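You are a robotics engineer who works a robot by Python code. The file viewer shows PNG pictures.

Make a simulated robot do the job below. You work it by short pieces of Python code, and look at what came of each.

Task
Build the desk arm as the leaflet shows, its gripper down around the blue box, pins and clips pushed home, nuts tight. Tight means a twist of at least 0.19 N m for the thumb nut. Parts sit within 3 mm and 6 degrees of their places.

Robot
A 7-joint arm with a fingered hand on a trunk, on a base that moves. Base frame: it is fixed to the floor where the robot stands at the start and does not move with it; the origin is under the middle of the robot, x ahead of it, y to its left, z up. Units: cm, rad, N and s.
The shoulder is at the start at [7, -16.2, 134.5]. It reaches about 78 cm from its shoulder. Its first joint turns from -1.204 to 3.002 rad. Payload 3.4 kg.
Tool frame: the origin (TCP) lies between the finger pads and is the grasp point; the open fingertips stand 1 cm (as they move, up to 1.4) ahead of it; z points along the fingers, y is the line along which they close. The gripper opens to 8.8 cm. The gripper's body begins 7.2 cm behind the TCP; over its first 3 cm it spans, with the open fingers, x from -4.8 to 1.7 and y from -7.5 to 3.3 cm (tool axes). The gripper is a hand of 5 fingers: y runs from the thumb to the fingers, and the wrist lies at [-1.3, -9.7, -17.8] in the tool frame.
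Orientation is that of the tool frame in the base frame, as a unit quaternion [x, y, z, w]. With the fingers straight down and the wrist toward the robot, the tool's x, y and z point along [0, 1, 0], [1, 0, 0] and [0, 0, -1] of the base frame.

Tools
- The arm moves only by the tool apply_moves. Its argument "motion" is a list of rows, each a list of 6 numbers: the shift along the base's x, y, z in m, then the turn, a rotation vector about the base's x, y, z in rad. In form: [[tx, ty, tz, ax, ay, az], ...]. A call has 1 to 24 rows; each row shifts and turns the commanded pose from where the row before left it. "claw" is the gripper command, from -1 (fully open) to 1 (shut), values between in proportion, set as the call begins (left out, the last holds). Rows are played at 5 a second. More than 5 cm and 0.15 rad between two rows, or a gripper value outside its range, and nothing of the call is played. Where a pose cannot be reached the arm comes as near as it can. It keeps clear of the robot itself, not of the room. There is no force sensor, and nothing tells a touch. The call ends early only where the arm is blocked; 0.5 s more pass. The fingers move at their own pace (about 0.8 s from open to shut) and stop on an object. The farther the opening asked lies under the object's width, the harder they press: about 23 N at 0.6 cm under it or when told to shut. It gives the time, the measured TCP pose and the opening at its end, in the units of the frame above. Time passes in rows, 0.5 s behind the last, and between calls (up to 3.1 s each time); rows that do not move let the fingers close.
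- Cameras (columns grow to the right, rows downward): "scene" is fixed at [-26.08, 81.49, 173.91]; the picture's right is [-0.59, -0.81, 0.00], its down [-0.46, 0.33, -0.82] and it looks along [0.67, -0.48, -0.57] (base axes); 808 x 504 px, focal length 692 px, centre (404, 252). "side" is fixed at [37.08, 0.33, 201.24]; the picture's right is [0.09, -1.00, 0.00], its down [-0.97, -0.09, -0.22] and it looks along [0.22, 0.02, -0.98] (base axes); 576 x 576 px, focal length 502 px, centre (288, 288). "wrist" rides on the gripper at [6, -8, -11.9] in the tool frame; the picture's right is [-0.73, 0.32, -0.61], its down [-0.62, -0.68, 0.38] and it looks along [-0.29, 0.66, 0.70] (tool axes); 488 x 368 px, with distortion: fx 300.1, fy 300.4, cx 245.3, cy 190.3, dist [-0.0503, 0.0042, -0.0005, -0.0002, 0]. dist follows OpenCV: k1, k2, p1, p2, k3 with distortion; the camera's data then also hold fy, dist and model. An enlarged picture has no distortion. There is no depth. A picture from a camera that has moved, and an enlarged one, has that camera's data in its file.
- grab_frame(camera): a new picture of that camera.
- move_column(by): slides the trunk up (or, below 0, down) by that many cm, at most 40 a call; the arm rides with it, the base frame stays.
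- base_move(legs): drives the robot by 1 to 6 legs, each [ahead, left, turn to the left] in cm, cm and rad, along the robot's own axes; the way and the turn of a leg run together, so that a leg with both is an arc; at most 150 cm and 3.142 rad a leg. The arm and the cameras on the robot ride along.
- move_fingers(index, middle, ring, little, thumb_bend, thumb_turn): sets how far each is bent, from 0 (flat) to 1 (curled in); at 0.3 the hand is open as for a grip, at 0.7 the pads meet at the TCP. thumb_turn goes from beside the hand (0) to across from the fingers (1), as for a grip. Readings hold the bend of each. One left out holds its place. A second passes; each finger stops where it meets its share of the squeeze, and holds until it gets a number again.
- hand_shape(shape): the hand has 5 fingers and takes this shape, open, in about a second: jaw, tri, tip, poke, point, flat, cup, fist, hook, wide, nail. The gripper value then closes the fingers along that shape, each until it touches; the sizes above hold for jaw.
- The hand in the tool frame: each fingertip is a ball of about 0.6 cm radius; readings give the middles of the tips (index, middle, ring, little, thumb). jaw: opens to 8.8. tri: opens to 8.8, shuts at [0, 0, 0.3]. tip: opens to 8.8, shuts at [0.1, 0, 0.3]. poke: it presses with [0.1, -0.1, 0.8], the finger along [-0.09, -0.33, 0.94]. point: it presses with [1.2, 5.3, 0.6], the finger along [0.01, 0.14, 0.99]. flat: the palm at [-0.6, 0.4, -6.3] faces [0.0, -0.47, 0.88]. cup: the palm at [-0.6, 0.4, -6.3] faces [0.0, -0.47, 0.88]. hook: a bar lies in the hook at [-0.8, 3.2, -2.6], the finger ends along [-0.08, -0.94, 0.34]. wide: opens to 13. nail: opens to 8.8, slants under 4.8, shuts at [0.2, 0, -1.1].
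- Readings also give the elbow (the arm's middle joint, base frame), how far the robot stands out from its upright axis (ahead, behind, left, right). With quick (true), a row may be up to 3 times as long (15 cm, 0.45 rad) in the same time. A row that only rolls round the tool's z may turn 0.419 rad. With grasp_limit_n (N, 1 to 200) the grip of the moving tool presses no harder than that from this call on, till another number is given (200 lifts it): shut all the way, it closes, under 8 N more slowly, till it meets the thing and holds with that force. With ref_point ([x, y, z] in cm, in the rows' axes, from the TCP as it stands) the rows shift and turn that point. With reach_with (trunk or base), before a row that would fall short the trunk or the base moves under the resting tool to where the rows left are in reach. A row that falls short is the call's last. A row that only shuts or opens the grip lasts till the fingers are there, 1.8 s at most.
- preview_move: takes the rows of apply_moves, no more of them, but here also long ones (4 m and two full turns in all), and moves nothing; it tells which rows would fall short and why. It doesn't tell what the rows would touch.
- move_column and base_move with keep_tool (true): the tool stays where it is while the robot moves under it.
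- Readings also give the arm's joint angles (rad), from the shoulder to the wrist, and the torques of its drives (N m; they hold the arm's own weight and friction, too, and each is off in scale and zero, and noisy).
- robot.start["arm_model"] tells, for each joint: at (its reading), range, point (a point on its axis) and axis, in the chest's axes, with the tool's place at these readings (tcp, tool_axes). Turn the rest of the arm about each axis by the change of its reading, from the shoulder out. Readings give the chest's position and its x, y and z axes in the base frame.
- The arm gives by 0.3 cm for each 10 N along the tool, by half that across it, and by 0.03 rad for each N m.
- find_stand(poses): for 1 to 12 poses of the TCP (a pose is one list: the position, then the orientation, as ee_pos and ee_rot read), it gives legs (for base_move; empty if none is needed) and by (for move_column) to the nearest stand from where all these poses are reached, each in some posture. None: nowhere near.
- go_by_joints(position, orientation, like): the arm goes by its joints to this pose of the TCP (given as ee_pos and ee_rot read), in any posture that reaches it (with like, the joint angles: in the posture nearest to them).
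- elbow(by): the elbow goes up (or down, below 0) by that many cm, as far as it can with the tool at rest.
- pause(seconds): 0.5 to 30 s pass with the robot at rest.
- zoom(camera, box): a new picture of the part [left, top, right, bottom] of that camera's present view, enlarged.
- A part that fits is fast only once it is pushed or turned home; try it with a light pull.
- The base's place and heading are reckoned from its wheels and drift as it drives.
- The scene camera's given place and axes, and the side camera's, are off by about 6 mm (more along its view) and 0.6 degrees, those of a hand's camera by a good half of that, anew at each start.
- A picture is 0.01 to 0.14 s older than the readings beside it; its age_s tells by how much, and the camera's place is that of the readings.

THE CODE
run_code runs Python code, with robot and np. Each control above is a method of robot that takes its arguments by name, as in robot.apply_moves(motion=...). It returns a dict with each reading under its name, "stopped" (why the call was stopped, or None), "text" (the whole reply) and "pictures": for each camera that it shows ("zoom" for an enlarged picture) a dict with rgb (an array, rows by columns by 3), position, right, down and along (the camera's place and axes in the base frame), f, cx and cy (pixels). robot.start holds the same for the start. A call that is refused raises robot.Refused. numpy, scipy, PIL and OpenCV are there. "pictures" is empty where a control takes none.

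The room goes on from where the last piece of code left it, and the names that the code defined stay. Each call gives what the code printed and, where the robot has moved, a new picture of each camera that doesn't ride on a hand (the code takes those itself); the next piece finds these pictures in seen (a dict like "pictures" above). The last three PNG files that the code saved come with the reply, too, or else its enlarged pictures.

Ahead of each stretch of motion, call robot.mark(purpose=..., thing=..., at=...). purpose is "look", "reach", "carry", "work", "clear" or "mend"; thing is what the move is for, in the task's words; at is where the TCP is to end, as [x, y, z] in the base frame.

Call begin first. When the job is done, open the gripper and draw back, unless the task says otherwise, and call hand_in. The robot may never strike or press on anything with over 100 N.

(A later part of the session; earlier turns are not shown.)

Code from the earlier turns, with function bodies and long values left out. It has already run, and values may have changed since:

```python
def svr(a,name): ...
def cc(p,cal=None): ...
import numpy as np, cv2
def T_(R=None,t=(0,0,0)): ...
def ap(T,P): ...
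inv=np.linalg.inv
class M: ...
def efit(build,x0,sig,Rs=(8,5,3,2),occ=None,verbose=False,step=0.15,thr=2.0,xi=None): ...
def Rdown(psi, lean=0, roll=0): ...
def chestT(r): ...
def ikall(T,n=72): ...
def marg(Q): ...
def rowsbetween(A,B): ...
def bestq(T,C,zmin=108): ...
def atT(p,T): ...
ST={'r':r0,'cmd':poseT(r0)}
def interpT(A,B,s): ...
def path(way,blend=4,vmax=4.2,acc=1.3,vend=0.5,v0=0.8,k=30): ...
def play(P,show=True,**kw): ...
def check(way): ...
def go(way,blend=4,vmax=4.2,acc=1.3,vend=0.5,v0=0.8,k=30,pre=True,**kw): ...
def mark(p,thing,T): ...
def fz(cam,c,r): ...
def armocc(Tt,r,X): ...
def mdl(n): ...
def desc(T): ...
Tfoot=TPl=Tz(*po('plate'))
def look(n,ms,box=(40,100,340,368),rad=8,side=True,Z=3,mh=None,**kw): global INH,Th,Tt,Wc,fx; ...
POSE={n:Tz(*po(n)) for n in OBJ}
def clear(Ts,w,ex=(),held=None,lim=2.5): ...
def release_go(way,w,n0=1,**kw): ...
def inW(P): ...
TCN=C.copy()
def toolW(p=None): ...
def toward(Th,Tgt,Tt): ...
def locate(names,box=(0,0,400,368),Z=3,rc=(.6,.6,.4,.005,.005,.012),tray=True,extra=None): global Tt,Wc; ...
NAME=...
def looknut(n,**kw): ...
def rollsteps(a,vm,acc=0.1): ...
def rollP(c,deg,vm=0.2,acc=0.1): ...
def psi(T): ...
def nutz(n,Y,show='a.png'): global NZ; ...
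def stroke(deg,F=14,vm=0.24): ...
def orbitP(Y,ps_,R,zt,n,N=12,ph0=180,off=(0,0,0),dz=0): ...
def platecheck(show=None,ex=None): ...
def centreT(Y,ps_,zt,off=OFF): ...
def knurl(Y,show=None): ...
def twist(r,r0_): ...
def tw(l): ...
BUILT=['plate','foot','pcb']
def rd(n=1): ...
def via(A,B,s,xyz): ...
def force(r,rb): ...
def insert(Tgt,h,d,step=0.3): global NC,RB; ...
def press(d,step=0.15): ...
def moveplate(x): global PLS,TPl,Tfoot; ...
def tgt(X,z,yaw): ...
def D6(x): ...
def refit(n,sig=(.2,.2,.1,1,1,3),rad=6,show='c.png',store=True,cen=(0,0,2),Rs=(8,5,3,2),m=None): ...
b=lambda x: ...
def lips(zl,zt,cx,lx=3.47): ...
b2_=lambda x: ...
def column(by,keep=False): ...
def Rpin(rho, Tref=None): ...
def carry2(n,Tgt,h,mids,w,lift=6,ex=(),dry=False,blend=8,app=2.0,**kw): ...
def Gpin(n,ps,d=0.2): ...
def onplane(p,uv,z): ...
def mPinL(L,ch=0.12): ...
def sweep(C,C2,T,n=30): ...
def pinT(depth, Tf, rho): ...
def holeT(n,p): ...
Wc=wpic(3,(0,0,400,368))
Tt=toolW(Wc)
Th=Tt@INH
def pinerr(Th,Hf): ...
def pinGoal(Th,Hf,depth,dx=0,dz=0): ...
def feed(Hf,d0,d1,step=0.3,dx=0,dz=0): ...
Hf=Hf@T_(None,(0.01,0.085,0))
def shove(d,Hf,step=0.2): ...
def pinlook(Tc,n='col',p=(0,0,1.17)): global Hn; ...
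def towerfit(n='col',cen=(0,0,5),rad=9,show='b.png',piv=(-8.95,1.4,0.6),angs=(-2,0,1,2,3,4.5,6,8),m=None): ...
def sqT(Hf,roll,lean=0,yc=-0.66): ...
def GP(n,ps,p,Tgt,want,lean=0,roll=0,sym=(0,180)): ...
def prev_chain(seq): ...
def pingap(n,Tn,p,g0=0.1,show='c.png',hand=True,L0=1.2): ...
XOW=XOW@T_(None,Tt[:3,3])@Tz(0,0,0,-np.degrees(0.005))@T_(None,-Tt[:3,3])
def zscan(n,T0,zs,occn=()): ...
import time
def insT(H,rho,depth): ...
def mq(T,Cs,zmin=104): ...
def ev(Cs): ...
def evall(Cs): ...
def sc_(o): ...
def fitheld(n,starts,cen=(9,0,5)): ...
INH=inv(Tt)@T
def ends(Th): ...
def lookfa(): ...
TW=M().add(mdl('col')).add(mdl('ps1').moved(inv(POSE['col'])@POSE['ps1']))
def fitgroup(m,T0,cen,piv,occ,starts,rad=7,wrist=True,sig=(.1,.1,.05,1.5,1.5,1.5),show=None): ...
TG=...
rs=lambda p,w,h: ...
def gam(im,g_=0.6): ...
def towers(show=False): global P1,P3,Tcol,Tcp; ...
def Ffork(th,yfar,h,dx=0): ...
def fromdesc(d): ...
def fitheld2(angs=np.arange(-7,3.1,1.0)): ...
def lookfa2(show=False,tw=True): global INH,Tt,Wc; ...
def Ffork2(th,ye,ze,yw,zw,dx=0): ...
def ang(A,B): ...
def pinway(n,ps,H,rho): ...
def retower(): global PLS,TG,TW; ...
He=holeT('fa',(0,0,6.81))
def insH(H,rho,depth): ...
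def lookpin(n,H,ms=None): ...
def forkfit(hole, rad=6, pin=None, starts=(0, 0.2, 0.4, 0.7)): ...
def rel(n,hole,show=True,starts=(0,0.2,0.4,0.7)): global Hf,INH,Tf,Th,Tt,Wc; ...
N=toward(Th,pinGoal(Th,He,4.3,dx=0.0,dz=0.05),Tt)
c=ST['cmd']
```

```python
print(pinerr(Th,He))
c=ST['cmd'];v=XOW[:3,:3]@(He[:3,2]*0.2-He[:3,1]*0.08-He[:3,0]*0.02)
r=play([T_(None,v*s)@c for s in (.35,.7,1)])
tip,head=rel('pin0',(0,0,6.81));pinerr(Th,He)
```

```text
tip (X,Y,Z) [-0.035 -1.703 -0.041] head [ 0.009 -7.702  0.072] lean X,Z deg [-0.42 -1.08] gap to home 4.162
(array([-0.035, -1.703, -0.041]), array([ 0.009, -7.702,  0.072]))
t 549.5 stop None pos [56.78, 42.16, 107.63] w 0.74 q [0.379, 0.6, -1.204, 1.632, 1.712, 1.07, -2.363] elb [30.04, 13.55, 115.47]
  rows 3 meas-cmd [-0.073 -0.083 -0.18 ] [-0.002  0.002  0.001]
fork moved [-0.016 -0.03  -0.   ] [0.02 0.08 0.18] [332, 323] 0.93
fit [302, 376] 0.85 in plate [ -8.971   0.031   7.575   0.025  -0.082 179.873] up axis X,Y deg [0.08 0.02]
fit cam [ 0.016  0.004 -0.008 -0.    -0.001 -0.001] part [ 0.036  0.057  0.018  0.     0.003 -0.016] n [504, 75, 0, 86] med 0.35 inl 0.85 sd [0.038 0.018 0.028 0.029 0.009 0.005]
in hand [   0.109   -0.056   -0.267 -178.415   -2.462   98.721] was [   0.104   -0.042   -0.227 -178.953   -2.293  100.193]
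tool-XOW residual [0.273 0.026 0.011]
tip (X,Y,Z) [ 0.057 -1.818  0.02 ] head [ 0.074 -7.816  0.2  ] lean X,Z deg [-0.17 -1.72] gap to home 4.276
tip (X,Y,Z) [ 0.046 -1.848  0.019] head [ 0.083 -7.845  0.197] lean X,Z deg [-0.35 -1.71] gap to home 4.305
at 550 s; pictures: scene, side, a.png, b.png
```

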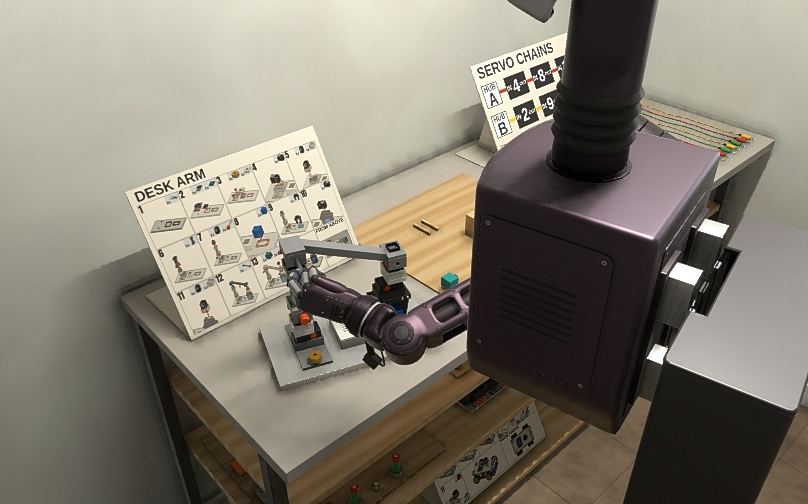

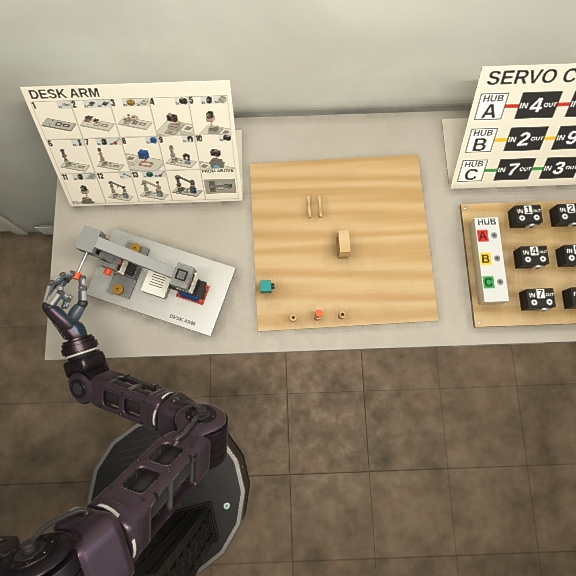

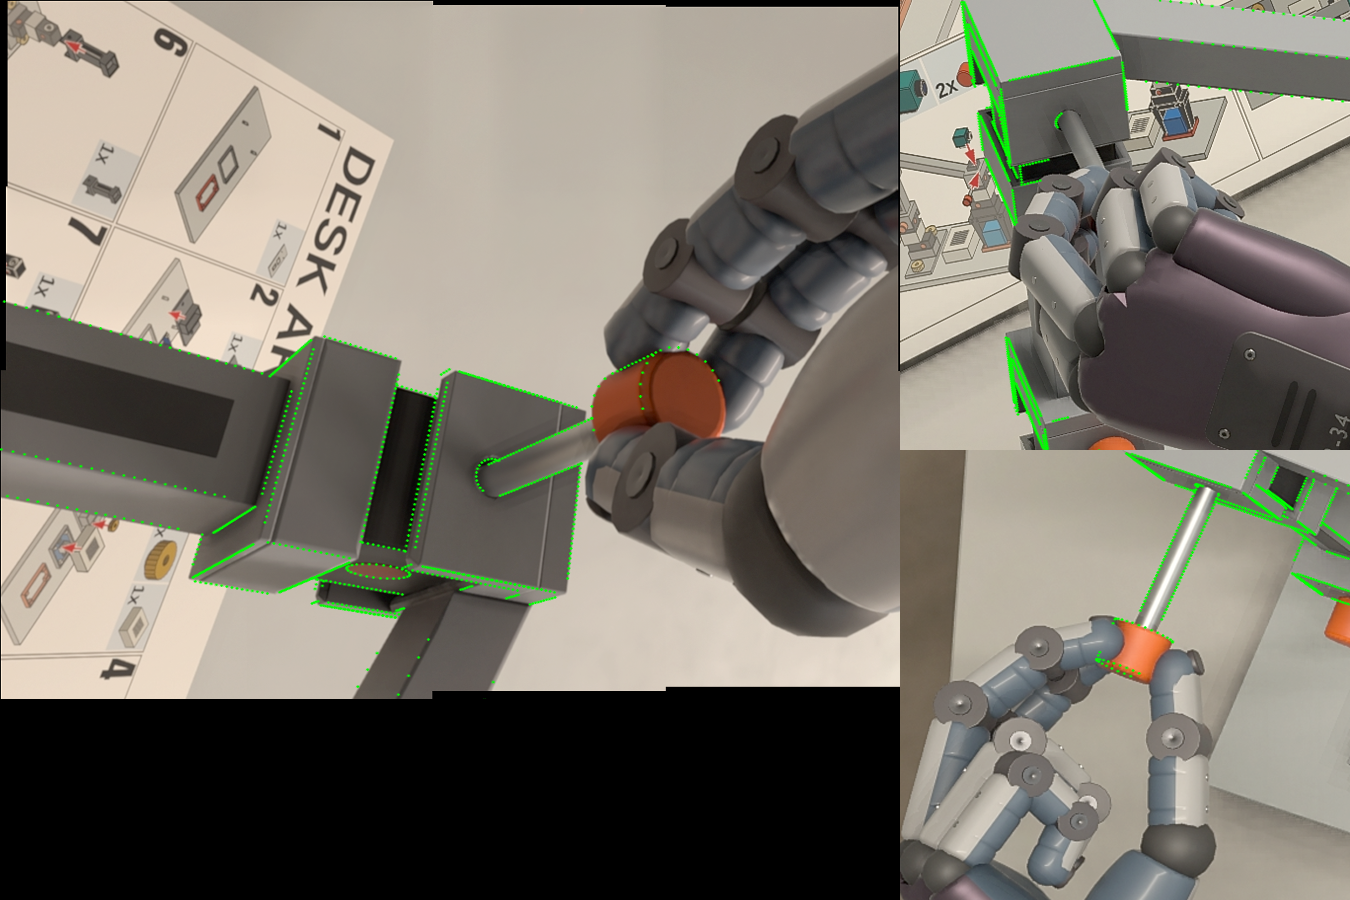

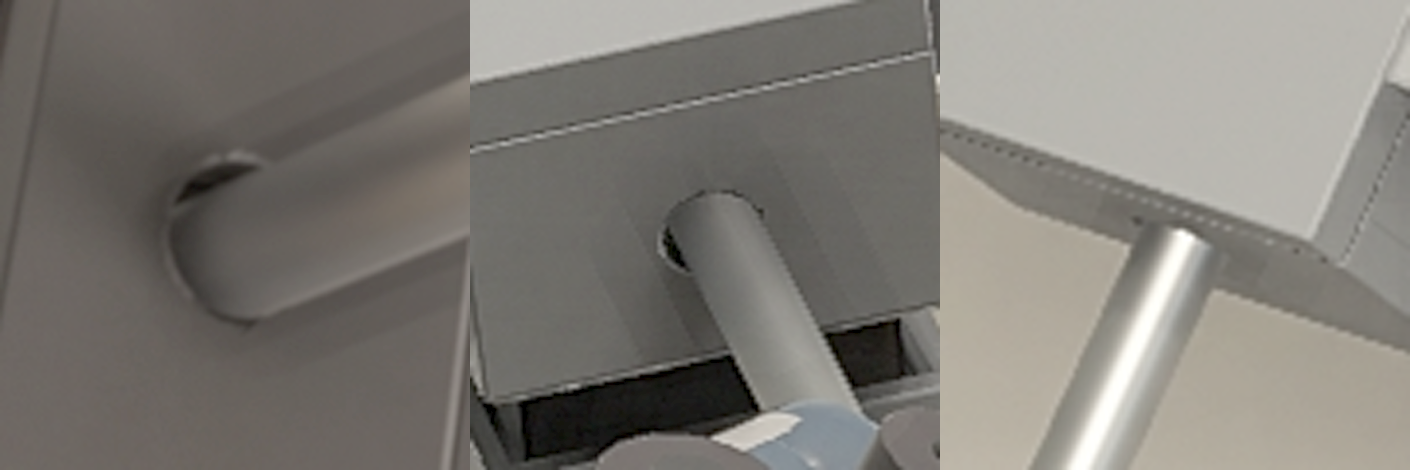

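```python
def feed2(H,d1,step=0.2,dx=0,dz=0,g_=0.5):
    # head goes onto the axis; the hand turns by only part of the lean, since the pin flexes in the fingers
    d0=-(ap(inv(H)@Th,(0,0,0))[1]+3.54);n=max(2,int(np.ceil(abs(d0-d1)/step)));rows=[]
    for k in range(1,n+1):
        G_=pinGoal(Th,H,d0+(d1-d0)*max(k-0.7,0)/(n-0.7),dx,dz);Rh=interpT(Th,G_,g_)[:3,:3]
        rows.append(toward(Th,T_(Rh,G_[:3,3]),Tt))
    r=play(rows);return r
mark('work',NAME['pin0'],toward(Th,pinGoal(Th,He,0.2),Tt))
r=feed2(He,3.5,dz=0.02)
tip,head=rel('pin0',(0,0,6.81));pinerr(Th,He)
```

```text
t 550.9 stop None pos [57.66, 41.97, 107.42] w 0.74 q [0.391, 0.592, -1.199, 1.593, 1.703, 1.065, -2.347] elb [30.67, 14.18, 115.65]
  rows 5 meas-cmd [ 0.009 -0.146 -0.218] [-0.003  0.007 -0.002]
fork moved [-0.029 -0.036 -0.009] [0.06 0.04 0.18] [312, 318] 0.94
fit [301, 369] 0.86 in plate [ -8.971   0.037   7.577  -0.048  -0.022 179.808] up axis X,Y deg [ 0.02 -0.05]
fit cam [ 0.048 -0.001 -0.003 -0.001 -0.002 -0.001] part [-0.016  0.037 -0.01   0.001  0.003 -0.012] n [504, 62, 0, 74] med 0.38 inl 0.79 sd [0.038 0.019 0.029 0.029 0.01  0.006]
in hand [   0.108   -0.059   -0.25  -178.561   -2.582   97.733] was [   0.109   -0.056   -0.267 -178.415   -2.462   98.721]
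tool-XOW residual [0.196 0.078 0.093]
tip (X,Y,Z) [ 0.016 -0.968 -0.033] head [-0.039 -6.967  0.069] lean X,Z deg [ 0.52 -0.98] gap to home 3.427
tip (X,Y,Z) [-0.01  -1.004 -0.044] head [-0.045 -7.003  0.052] lean X,Z deg [ 0.34 -0.91] gap to home 3.463
at 551 s; pictures: scene, side, a.png, b.png
```

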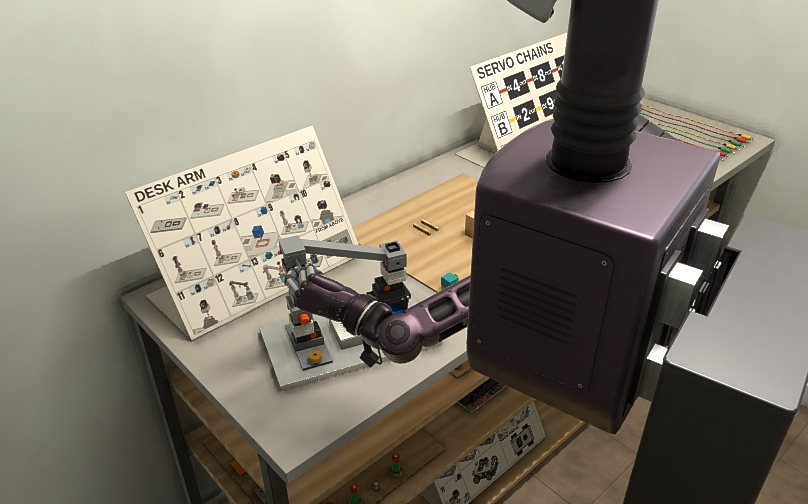

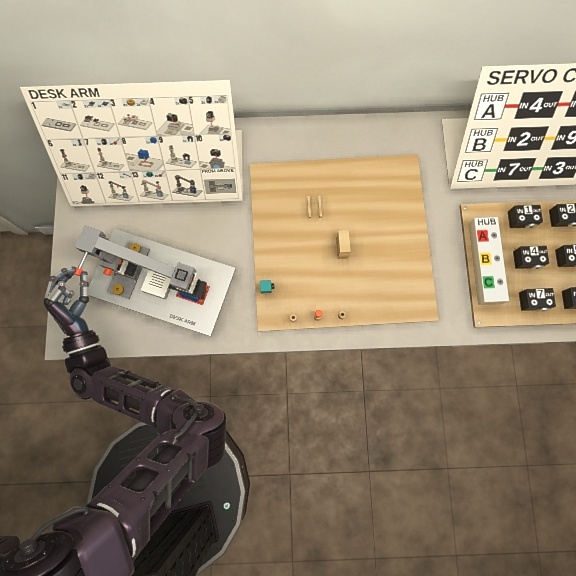

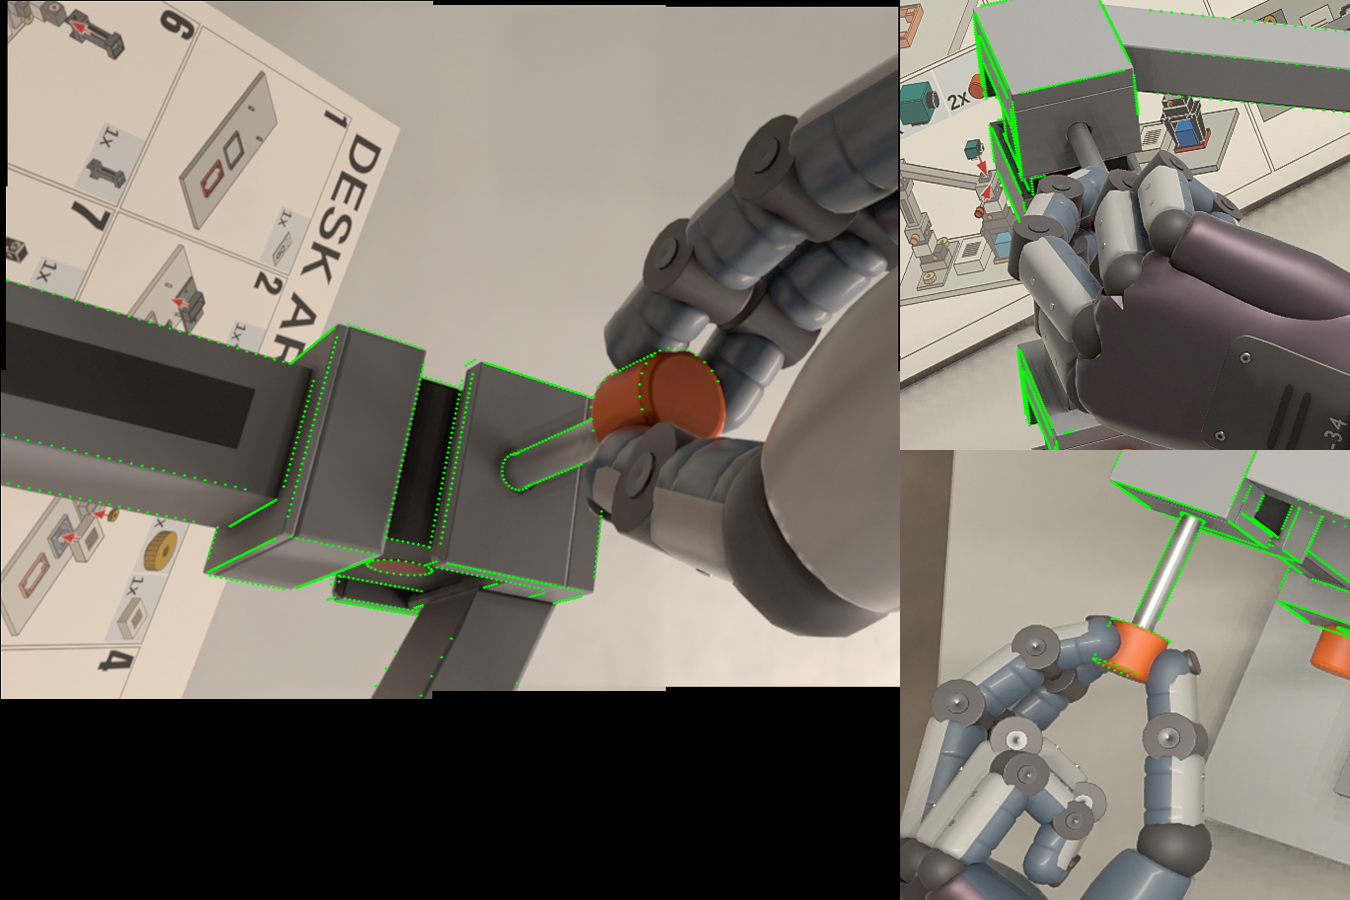

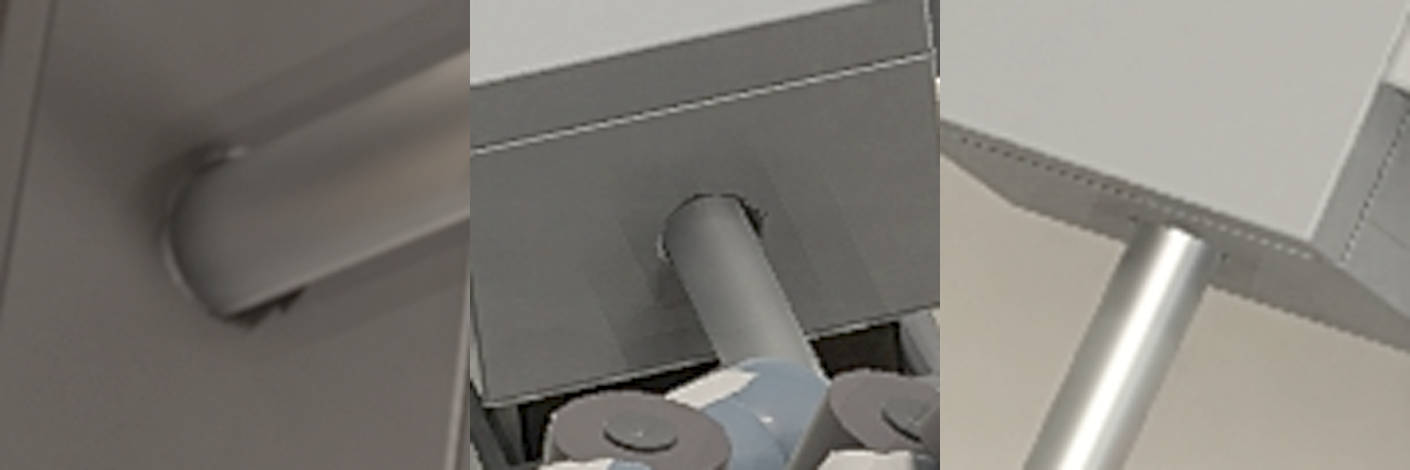

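```python
for d1 in (2.4,1.4,0.62):
    r=feed2(Hf,d1,step=0.25,dz=0.01)
    tip,head=rel('pin0',(0,0,6.81))
    mv=(ap(inv(POSE['fa'])@Tf,(0,0,6.81))-[0,0,6.81])[1]
    if mv>0.15: print('tower pushed',mv);break
```

```text
t 552.4 stop None pos [58.68, 41.83, 107.45] w 0.74 q [0.408, 0.595, -1.199, 1.555, 1.681, 1.051, -2.3] elb [30.86, 14.59, 116.49]
  rows 5 meas-cmd [ 0.046  0.012 -0.134] [0.002 0.003 0.002]
fork moved [-0.03  -0.032 -0.006] [0.03 0.04 0.17] [294, 324] 0.94
fit [277, 369] 0.85 in plate [ -8.971   0.04    7.567  -0.049  -0.019 179.833] up axis X,Y deg [ 0.02 -0.05]
fit cam [-0.007  0.007 -0.017 -0.003 -0.002 -0.001] part [ 0.03   0.052  0.011  0.002  0.007 -0.023] n [485, 47, 0, 50] med 0.49 inl 0.82 sd [0.038 0.021 0.029 0.029 0.012 0.008]
in hand [   0.124   -0.07    -0.265 -178.766   -2.351   97.085] was [   0.108   -0.059   -0.25  -178.561   -2.582   97.733]
tool-XOW residual [ 0.185  0.01  -0.009]
tip (X,Y,Z) [ 0.016  0.056 -0.027] head [ 0.019 -5.944 -0.023] lean X,Z deg [-0.03 -0.04] gap to home 2.404
t 553.7 stop None pos [59.75, 41.6, 107.44] w 0.93 q [0.424, 0.595, -1.194, 1.527, 1.679, 1.031, -2.274] elb [30.99, 14.22, 116.02]
  rows 5 meas-cmd [ 0.14   0.019 -0.179] [0.002 0.006 0.002]
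fork moved [-0.032 -0.005 -0.006] [0.02 0.05 0.09] [260, 323] 0.93
fit [264, 372] 0.86 in plate [  -8.967    0.045    7.561   -0.069   -0.015 -179.993] up axis X,Y deg [ 0.02 -0.07]
fit cam [ 0.021 -0.001  0.004 -0.001 -0.002 -0.001] part [ 0.003  0.033  0.013  0.001  0.006 -0.002] n [472, 29, 0, 36] med 0.51 inl 0.82 sd [0.04  0.025 0.031 0.03  0.018 0.015]
in hand [   0.032   -0.057   -0.264 -177.286   -2.019   97.04 ] was [   0.124   -0.07    -0.265 -178.766   -2.351   97.085]
tool-XOW residual [ 0.154 -0.05  -0.001]
tip (X,Y,Z) [-0.064  1.071 -0.081] head [ 0.072 -4.926  0.051] lean X,Z deg [-1.3  -1.26] gap to home 1.386
t 554.8 stop None pos [60.41, 41.29, 107.5] w 0.91 q [0.435, 0.586, -1.187, 1.501, 1.677, 1.03, -2.272] elb [31.41, 14.76, 116.04]
  rows 4 meas-cmd [ 0.042 -0.161 -0.082] [-0.005  0.005 -0.   ]
fork moved [-0.03   0.45   0.029] [-1.82  0.03 -0.78] [247, 320] 0.92
fit [295, 379] 0.88 in plate [ -8.97    0.059   7.593   1.882   0.086 179.926] up axis X,Y deg [-0.08  1.88]
fit cam [ 0.018 -0.002 -0.001 -0.001 -0.001 -0.   ] part [0.007 0.028 0.009 0.002 0.008 0.011] n [469, 27, 0, 28] med 0.48 inl 0.77 sd [0.041 0.028 0.035 0.03  0.02  0.018]
in hand [  -0.054   -0.064   -0.294 -175.835   -1.572   95.691] was [   0.032   -0.057   -0.264 -177.286   -2.019   97.04 ]
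tool-XOW residual [0.265 0.092 0.006]
tip (X,Y,Z) [-0.165  1.328  0.018] head [ 0.071 -4.667  0.   ] lean X,Z deg [-2.26  0.17] gap to home 1.127
tower pushed 0.4497429344417275
at 555 s; pictures: scene, side, a.png, b.png
```

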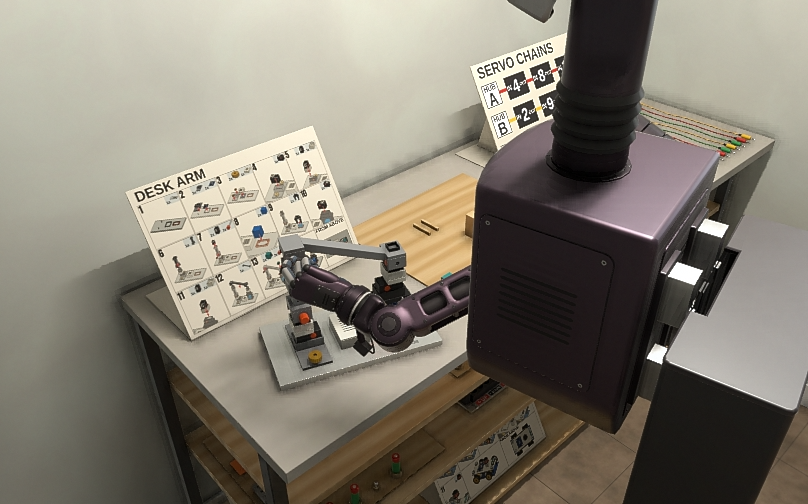

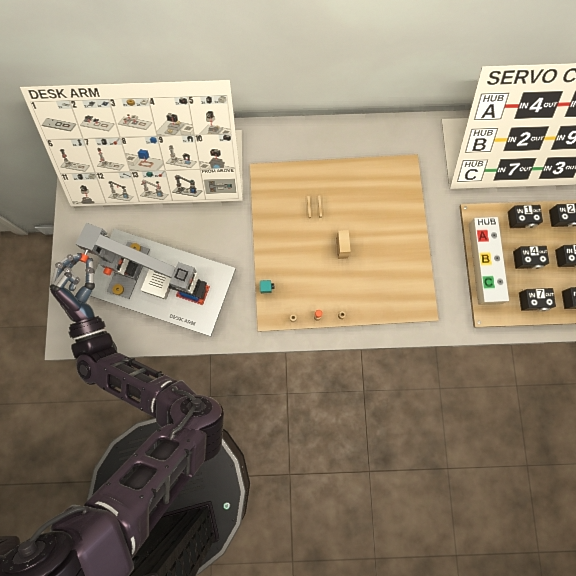

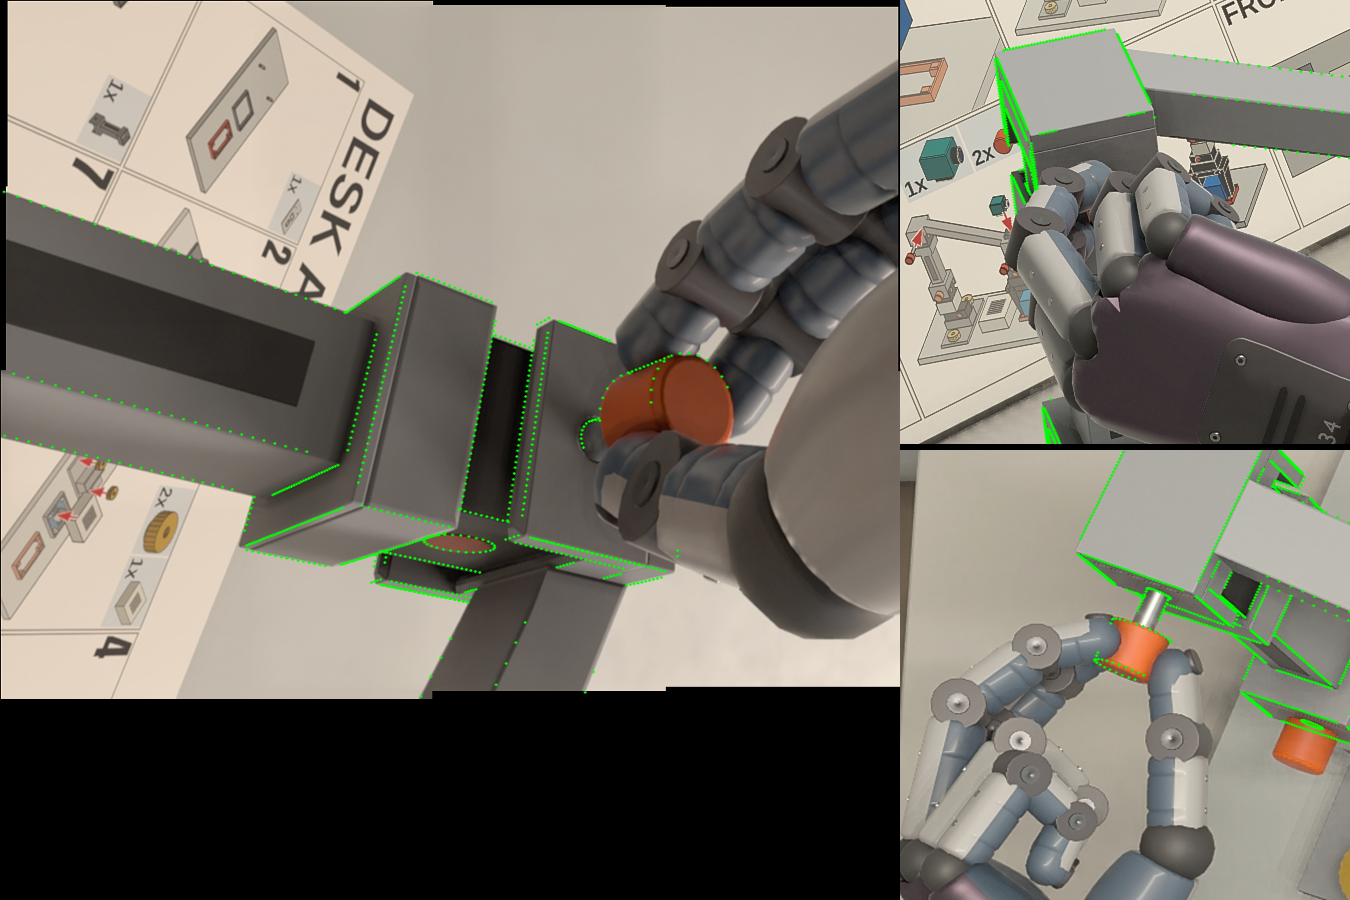

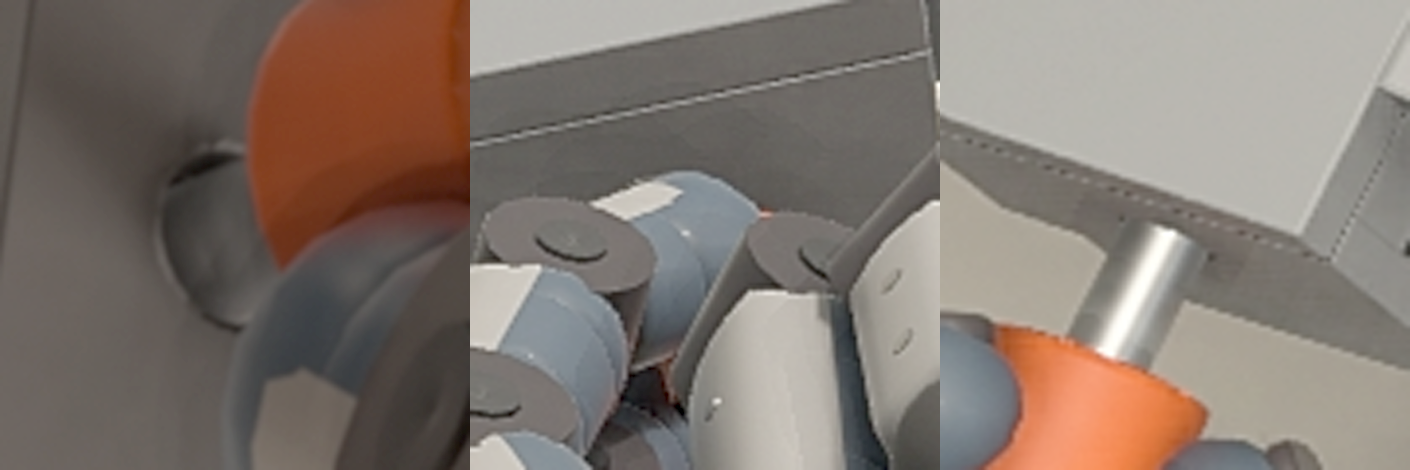

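```python
C=inv(XOW)@chestT(ST['r'])
POSE['pin0']=pinGoal(Th,He,1.13);BUILT.append('pin0')
def sqH(H,roll,yc): 
    R=H[:3,:3]@TPl[:3,:3].T@Rdown(psi(TPl),0,roll);return T_(R,H[:3,3]+H[:3,1]*yc-R[:,2]*0.3)
for ro in (0,10,20,30):
    S_=sqH(He,ro,-1.16);x=bestq(S_,C,100);print(ro,round(float(x[0]),2),x[1].round(1),round(ang(S_,toolW())),end=' ');clear([S_],8.4,[],lim=2)
c=ST['cmd'];S_=XOW@sqH(He,20,-1.16);Yo=XOW[:3,:3]@He[:3,1];zt=S_[:3,2]
back=T_(None,-Yo*2.6)@c;hov=T_(None,-zt*3.6)@S_
mid=via(c,hov,0.5,tuple(inv(XOW)[:3,:3]@np.zeros(3)+ap(He,(0.3,-6.3,4.3))))
way=[back,mid,T_(None,-zt*1.2)@hov,hov]
print([ (inv(He)@inv(XOW)@T)[:3,3].round(1) for T in way])
P=path([c]+way,3,3.5,1.2,.6)
clear(inW(P[:3]),4.0,[],lim=3);clear(inW(P),8.4,[],lim=3);print(check(way+[S_]))
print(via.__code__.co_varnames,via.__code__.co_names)
```

```text
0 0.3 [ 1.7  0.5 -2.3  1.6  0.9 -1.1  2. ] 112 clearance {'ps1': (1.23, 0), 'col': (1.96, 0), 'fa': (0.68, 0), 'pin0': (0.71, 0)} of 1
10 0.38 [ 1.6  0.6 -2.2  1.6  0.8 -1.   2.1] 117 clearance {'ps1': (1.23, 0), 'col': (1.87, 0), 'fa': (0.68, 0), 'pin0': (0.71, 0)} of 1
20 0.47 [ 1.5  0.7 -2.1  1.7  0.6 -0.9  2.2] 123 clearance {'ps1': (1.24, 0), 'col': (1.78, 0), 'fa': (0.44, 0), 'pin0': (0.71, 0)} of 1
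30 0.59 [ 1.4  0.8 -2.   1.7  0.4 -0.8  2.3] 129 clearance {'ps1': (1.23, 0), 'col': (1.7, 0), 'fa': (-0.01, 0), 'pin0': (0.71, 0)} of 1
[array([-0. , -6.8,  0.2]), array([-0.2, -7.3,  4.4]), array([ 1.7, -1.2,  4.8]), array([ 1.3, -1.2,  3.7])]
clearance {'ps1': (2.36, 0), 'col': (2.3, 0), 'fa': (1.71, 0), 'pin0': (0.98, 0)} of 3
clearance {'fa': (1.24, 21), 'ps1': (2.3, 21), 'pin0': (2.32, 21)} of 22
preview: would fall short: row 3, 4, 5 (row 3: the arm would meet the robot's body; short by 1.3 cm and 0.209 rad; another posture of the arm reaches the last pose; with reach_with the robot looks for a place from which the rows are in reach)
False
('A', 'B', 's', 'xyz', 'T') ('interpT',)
at 555 s; pictures: scene, side
```

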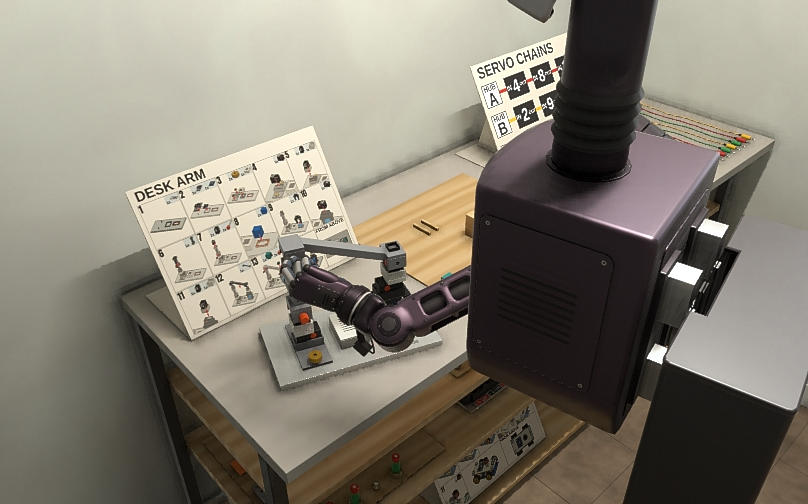

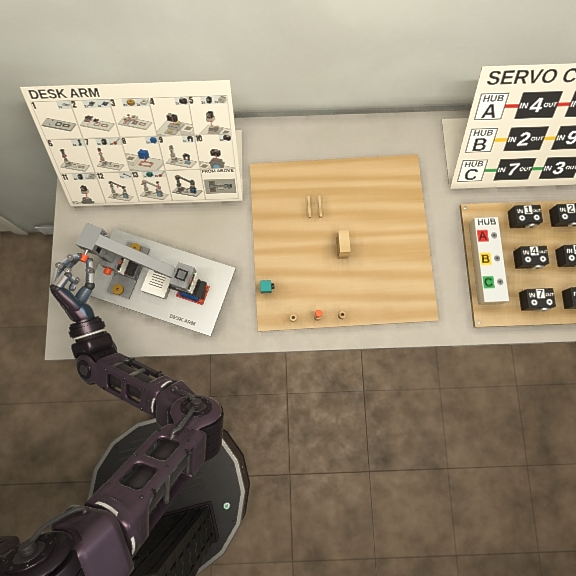

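```python
cW=inv(XOW)@ST['cmd'];backW=T_(None,-He[:3,1]*2.6)@cW
def hovW(S_,h): return T_(None,-S_[:3,2]*h)@S_
t0=time.time()
for ro in (-75,-50,-25,0,15):
    S_=sqH(He,ro,-1.16);Q,E=ikall(inv(C)@S_)
    br=[(round(float(marg(Q[k]).max()),2) if k.any() else None) for k in (Q[:,5]>0,Q[:,5]<0)] if len(Q) else None
    mid=via(cW,hovW(S_,4),0.5,tuple(ap(He,(4*np.sin(np.radians(ro)),-7,4.3*np.cos(np.radians(ro))))))
    print(ro,br,prev_chain([(C,T) for T in (backW,mid,hovW(S_,4.8),S_)])[:110],round(time.time()-t0,1))
S_=sqH(He,12,-1.16)
for nm,Rs_ in (('roll first',[Rpin(-35),Rpin(0)]),('pitch first',[interpT(cW,T_(Rdown(60),(0,0,0)),.5)[:3,:3],Rdown(60),Rdown(20)]),('yaw40',[interpT(cW,T_(Rdown(40,0,20),(0,0,0)),.5)[:3,:3],Rdown(40,0,20)]),('yaw40b',[interpT(cW,T_(Rdown(30,-25,20),(0,0,0)),.5)[:3,:3],Rdown(30,-25,20)]),('yaw40c',[interpT(cW,T_(Rdown(30,25,20),(0,0,0)),.5)[:3,:3],Rdown(30,25,20)])):
    seq=[backW]+[T_(R_,ap(He,(1,-8+3*k/len(Rs_),3+3*(k+1)/len(Rs_)))) for k,R_ in enumerate(Rs_)]+[hovW(S_,5),S_]
    print(nm,prev_chain([(C,T) for T in seq])[:150])
```

```text
-75 None would fall short: row 3, 4 (row 3: the arm would meet the robot's body; short by 5.3 cm and 0.698 rad; no clea 1.0
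-50 [-0.02, -0.02] would fall short: row 3, 4 (row 3: the arm would meet the robot's body; short by 4.6 cm and 0.628 rad; no clea 2.0
-25 [0.13, 0.13] would fall short: row 3, 4 (row 3: the arm would meet the robot's body; short by 3.6 cm and 0.541 rad; another 2.7
0 [0.3, 0.3] would fall short: row 3, 4 (row 3: the arm would meet the robot's body; short by 2.4 cm and 0.384 rad; another 3.4
15 [0.38, 0.43] would fall short: row 3 (row 3: the arm would meet the robot's body; short by 1.5 cm and 0.262 rad; another po 4.0
roll first would fall short: row 4 (row 4: the arm would meet the robot's body; short by 0.6 cm and 0.175 rad; another posture of the arm reaches the last pose; 
pitch first every row is in reach
yaw40 every row is in reach
yaw40b would fall short: row 2, 3, 4 (row 2: joint 5, 7 at its end (1 is at the shoulder); short by 0.7 cm and 0.157 rad; another posture of the arm reaches 
yaw40c every row is in reach
at 555 s; pictures: scene, side
```

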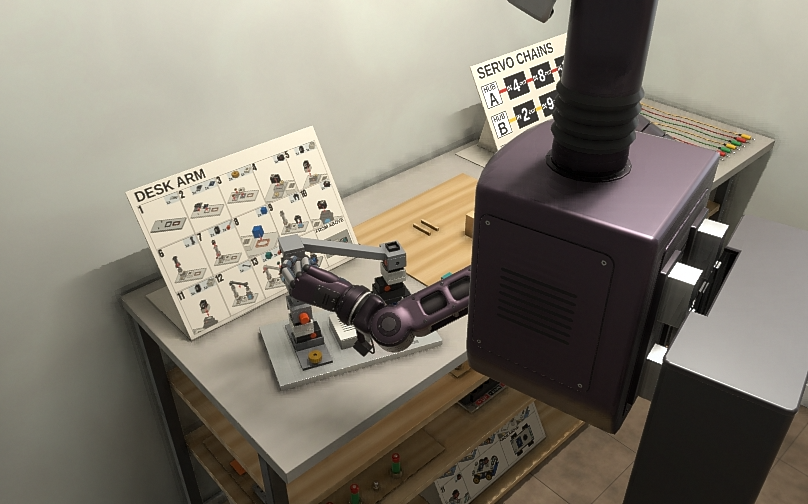

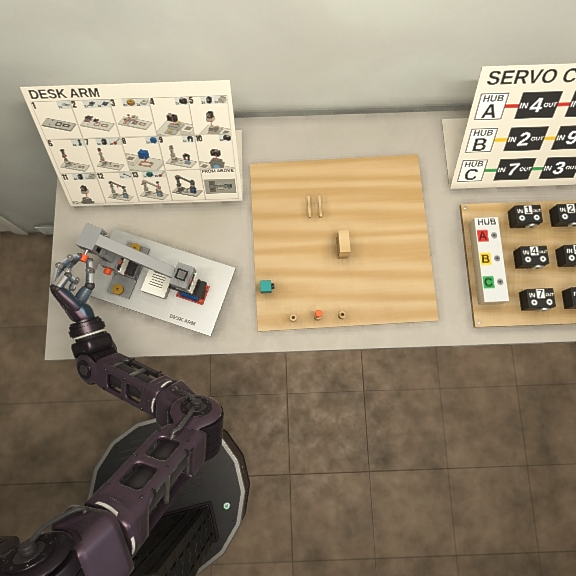

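```python
ROLL=12
S_=sqH(He,ROLL,-1.16);Rm=Rdown(40,0,20)
wayW=[backW,T_(interpT(cW,T_(Rm,(0,0,0)),.5)[:3,:3],ap(He,(1,-8,4.0))),T_(Rm,ap(He,(1,-5.5,5.8))),hovW(S_,5.2),hovW(S_,3.6)]
way=[XOW@T for T in wayW];c=ST['cmd']
P=path([c]+way,3,3.5,1.2,.6);res=clear(inW(P),8.4,[],lim=3)
rows=[[float(a) for a in rowsbetween(A_,B_)] for A_,B_ in zip([c]+P[:-1],P)];print(len(rows));txt=robot.preview_move(motion=rows[:24])['text'].split('\n')[0];print(txt)
if 'every row' in txt and min(v[0] for v in res.values())>0.8:
    mark('reach',NAME['pin0'],XOW@S_)
    r=release_go(way,8.4,2,blend=3,vmax=3.5,acc=1.2)
    T=refit('fa',sig=(.1,.2,.1,1,.5,1),cen=(9,0,4),rad=14,show=None)
    g_,H_=pingap('fa',POSE['fa'],(0,0,6.81),g0=1.1)
```

```text
clearance {'fa': (1.4, 27), 'ps1': (2.43, 27), 'pin0': (2.3, 27)} of 28
28
every row is in reach
preview: every row is in reach
t 565.2 stop None pos [63.36, 39.8, 111.05] w 8.17 q [1.009, 0.742, -1.189, 1.73, 0.529, -1.388, 1.606] elb [41.24, 13.95, 128.16]
  rows 30 meas-cmd [ 0.27  -0.049 -0.131] [ 0.003 -0.     0.002]
fa shift [-0.026 -0.01  -0.011 -0.048 -0.039  0.096] sd [0.005 0.02  0.01  0.132 0.038 0.052] [758, 592] 0.91 in plate [-8.964  0.113 14.141  0.032 -0.123 -0.48 ]
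pin gap,dx,dz,dlen,r [ 0.982 -0.009  0.002  0.016  0.795] [0.091 0.013 0.029 0.082 0.011] [63, 0] 0.68
at 565 s; pictures: scene, side, c.png
```

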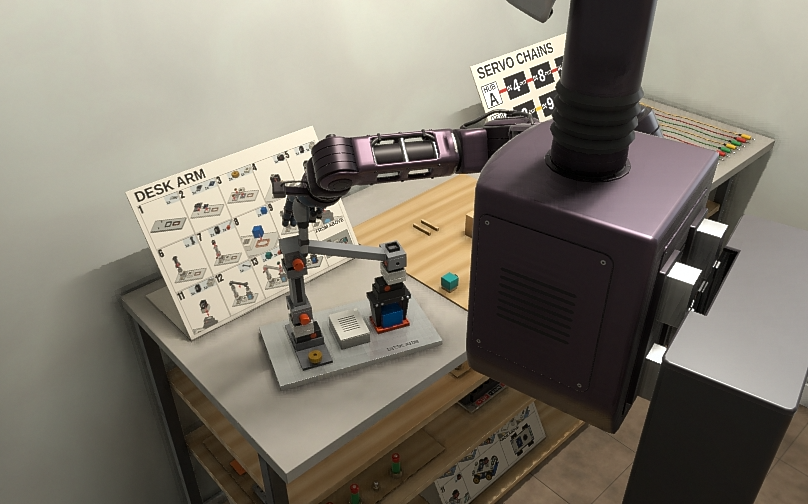

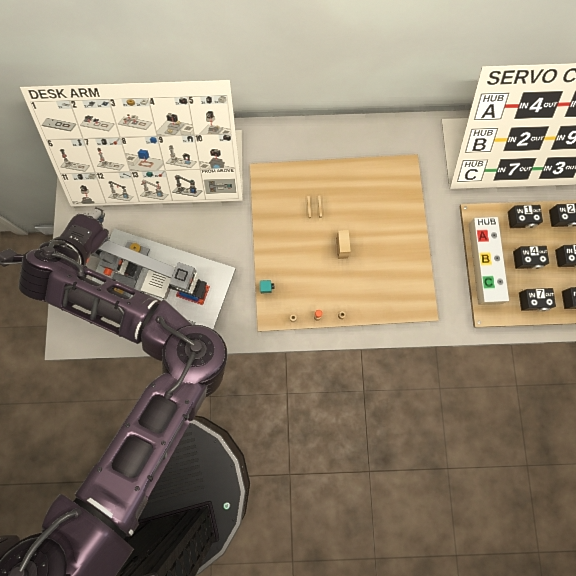

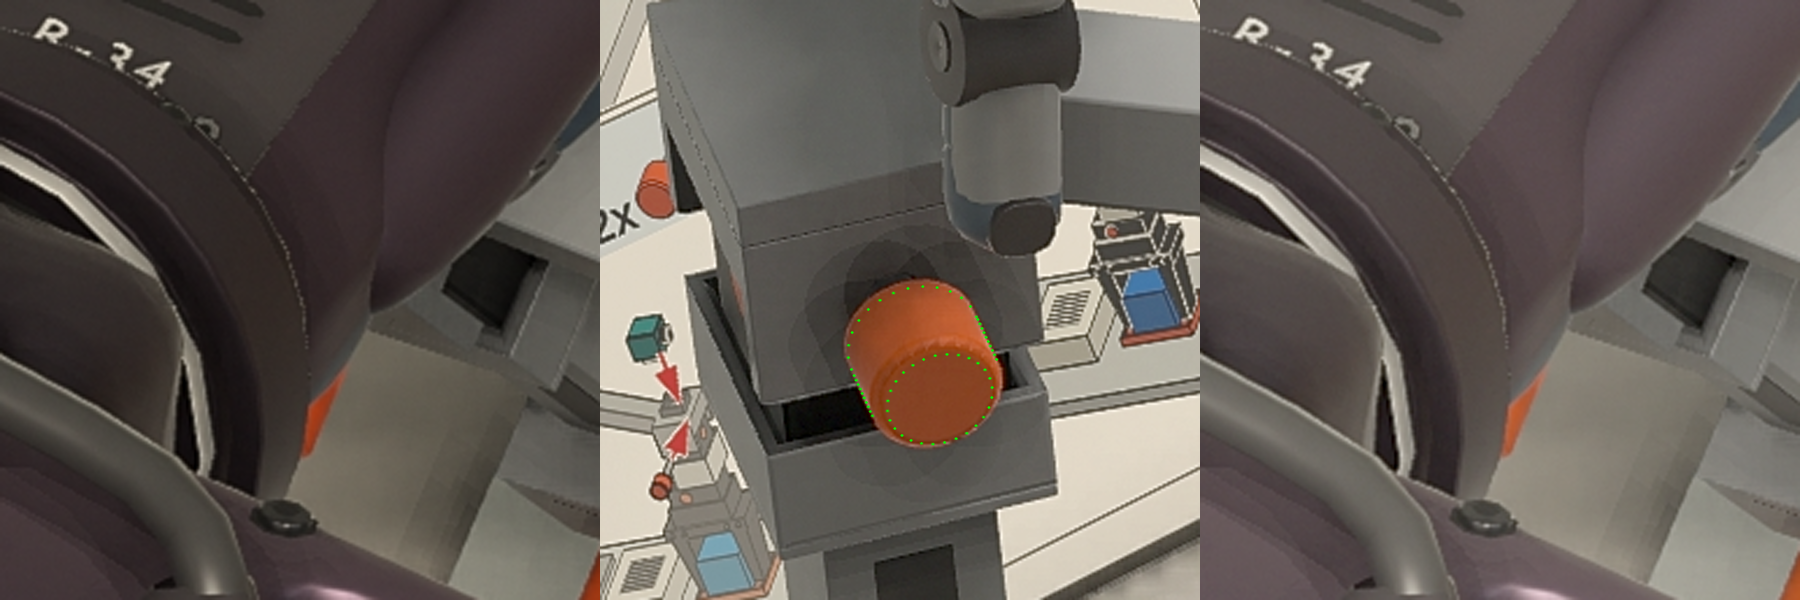

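```python
He=holeT('fa',(0,0,6.81));POSE['pin0']=pinGoal(POSE['pin0'],He,1.0);retower()
locate(BUILT,box=(0,0,400,368),tray=False,rc=(.4,.4,.3,.004,.004,.008))
S_=sqH(He,ROLL,-1.1);N=toward(Tt,S_,Tt);N1=toward(Tt,hovW(S_,2.2),Tt)
print(ST['r']['fingertips']);clear([hovW(S_,h) for h in (3,2,1,0)],8.17,[],lim=2)
r=go([N1,N],blend=1.0,vmax=1.5,vend=0.4)
locate(BUILT,box=(0,0,400,368),tray=False,rc=(.3,.3,.3,.004,.004,.008))
print('tips in hole frame',ap(inv(He)@Tt,np.array(ST['r']['fingertips']))[[0,1,4]].round(2))
```

```text
fit [310, 299] 0.87 in plate [  -8.963    0.047    7.554   -0.097   -0.007 -179.761] up axis X,Y deg [ 0.01 -0.1 ]
fit [160, 185] 0.79 in plate [  9.051  -0.038  10.853   0.229  -0.183 179.273] up axis X,Y deg [0.19 0.23]
fit cam [-0.019  0.023  0.048 -0.    -0.001 -0.001] part [0. 0. 0. 0. 0. 0.] n [1510] med 0.45 inl 0.82 sd [0. 0. 0. 0. 0. 0.]
tool [ 62.599  40.67  111.16  179.975 -12.146  75.876] resid [ 0.017  0.016  0.025  0.084 -0.007 -0.187]
[[0.77, 4.77, 0.36], [-0.71, 4.84, 0.25], [-2.12, -0.65, -4.75], [-3.01, -0.71, -5.15], [-0.04, -4.86, 0.2]]
clearance {'ps1': (1.2, 2), 'fa': (0.62, 2), 'pin0': (0.51, 2), 'col': (1.82, 3)} of 4
preview: every row is in reach
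t 566.5 stop None pos [63.14, 40.42, 107.57] w 8.17 q [1.0, 0.712, -1.278, 1.665, 0.489, -1.307, 1.667] elb [41.23, 14.72, 127.62]
  rows 4 meas-cmd [ 0.08  -0.195 -0.219] [ 0.007 -0.001 -0.001]
fit cam [-0.011  0.022  0.03  -0.    -0.     0.   ] part [0. 0. 0. 0. 0. 0.] n [1378] med 0.37 inl 0.83 sd [0. 0. 0. 0. 0. 0.]
tool [ 62.437  41.44  107.818 179.995 -12.126  75.932] resid [ 0.115  0.185  0.032  0.027 -0.02  -0.111]
tips in hole frame [[-0.73  3.55  0.15]
 [ 0.74  3.62 -0.05]
 [ 0.07 -6.08  0.14]]
at 566 s; pictures: scene, side, a.png
```

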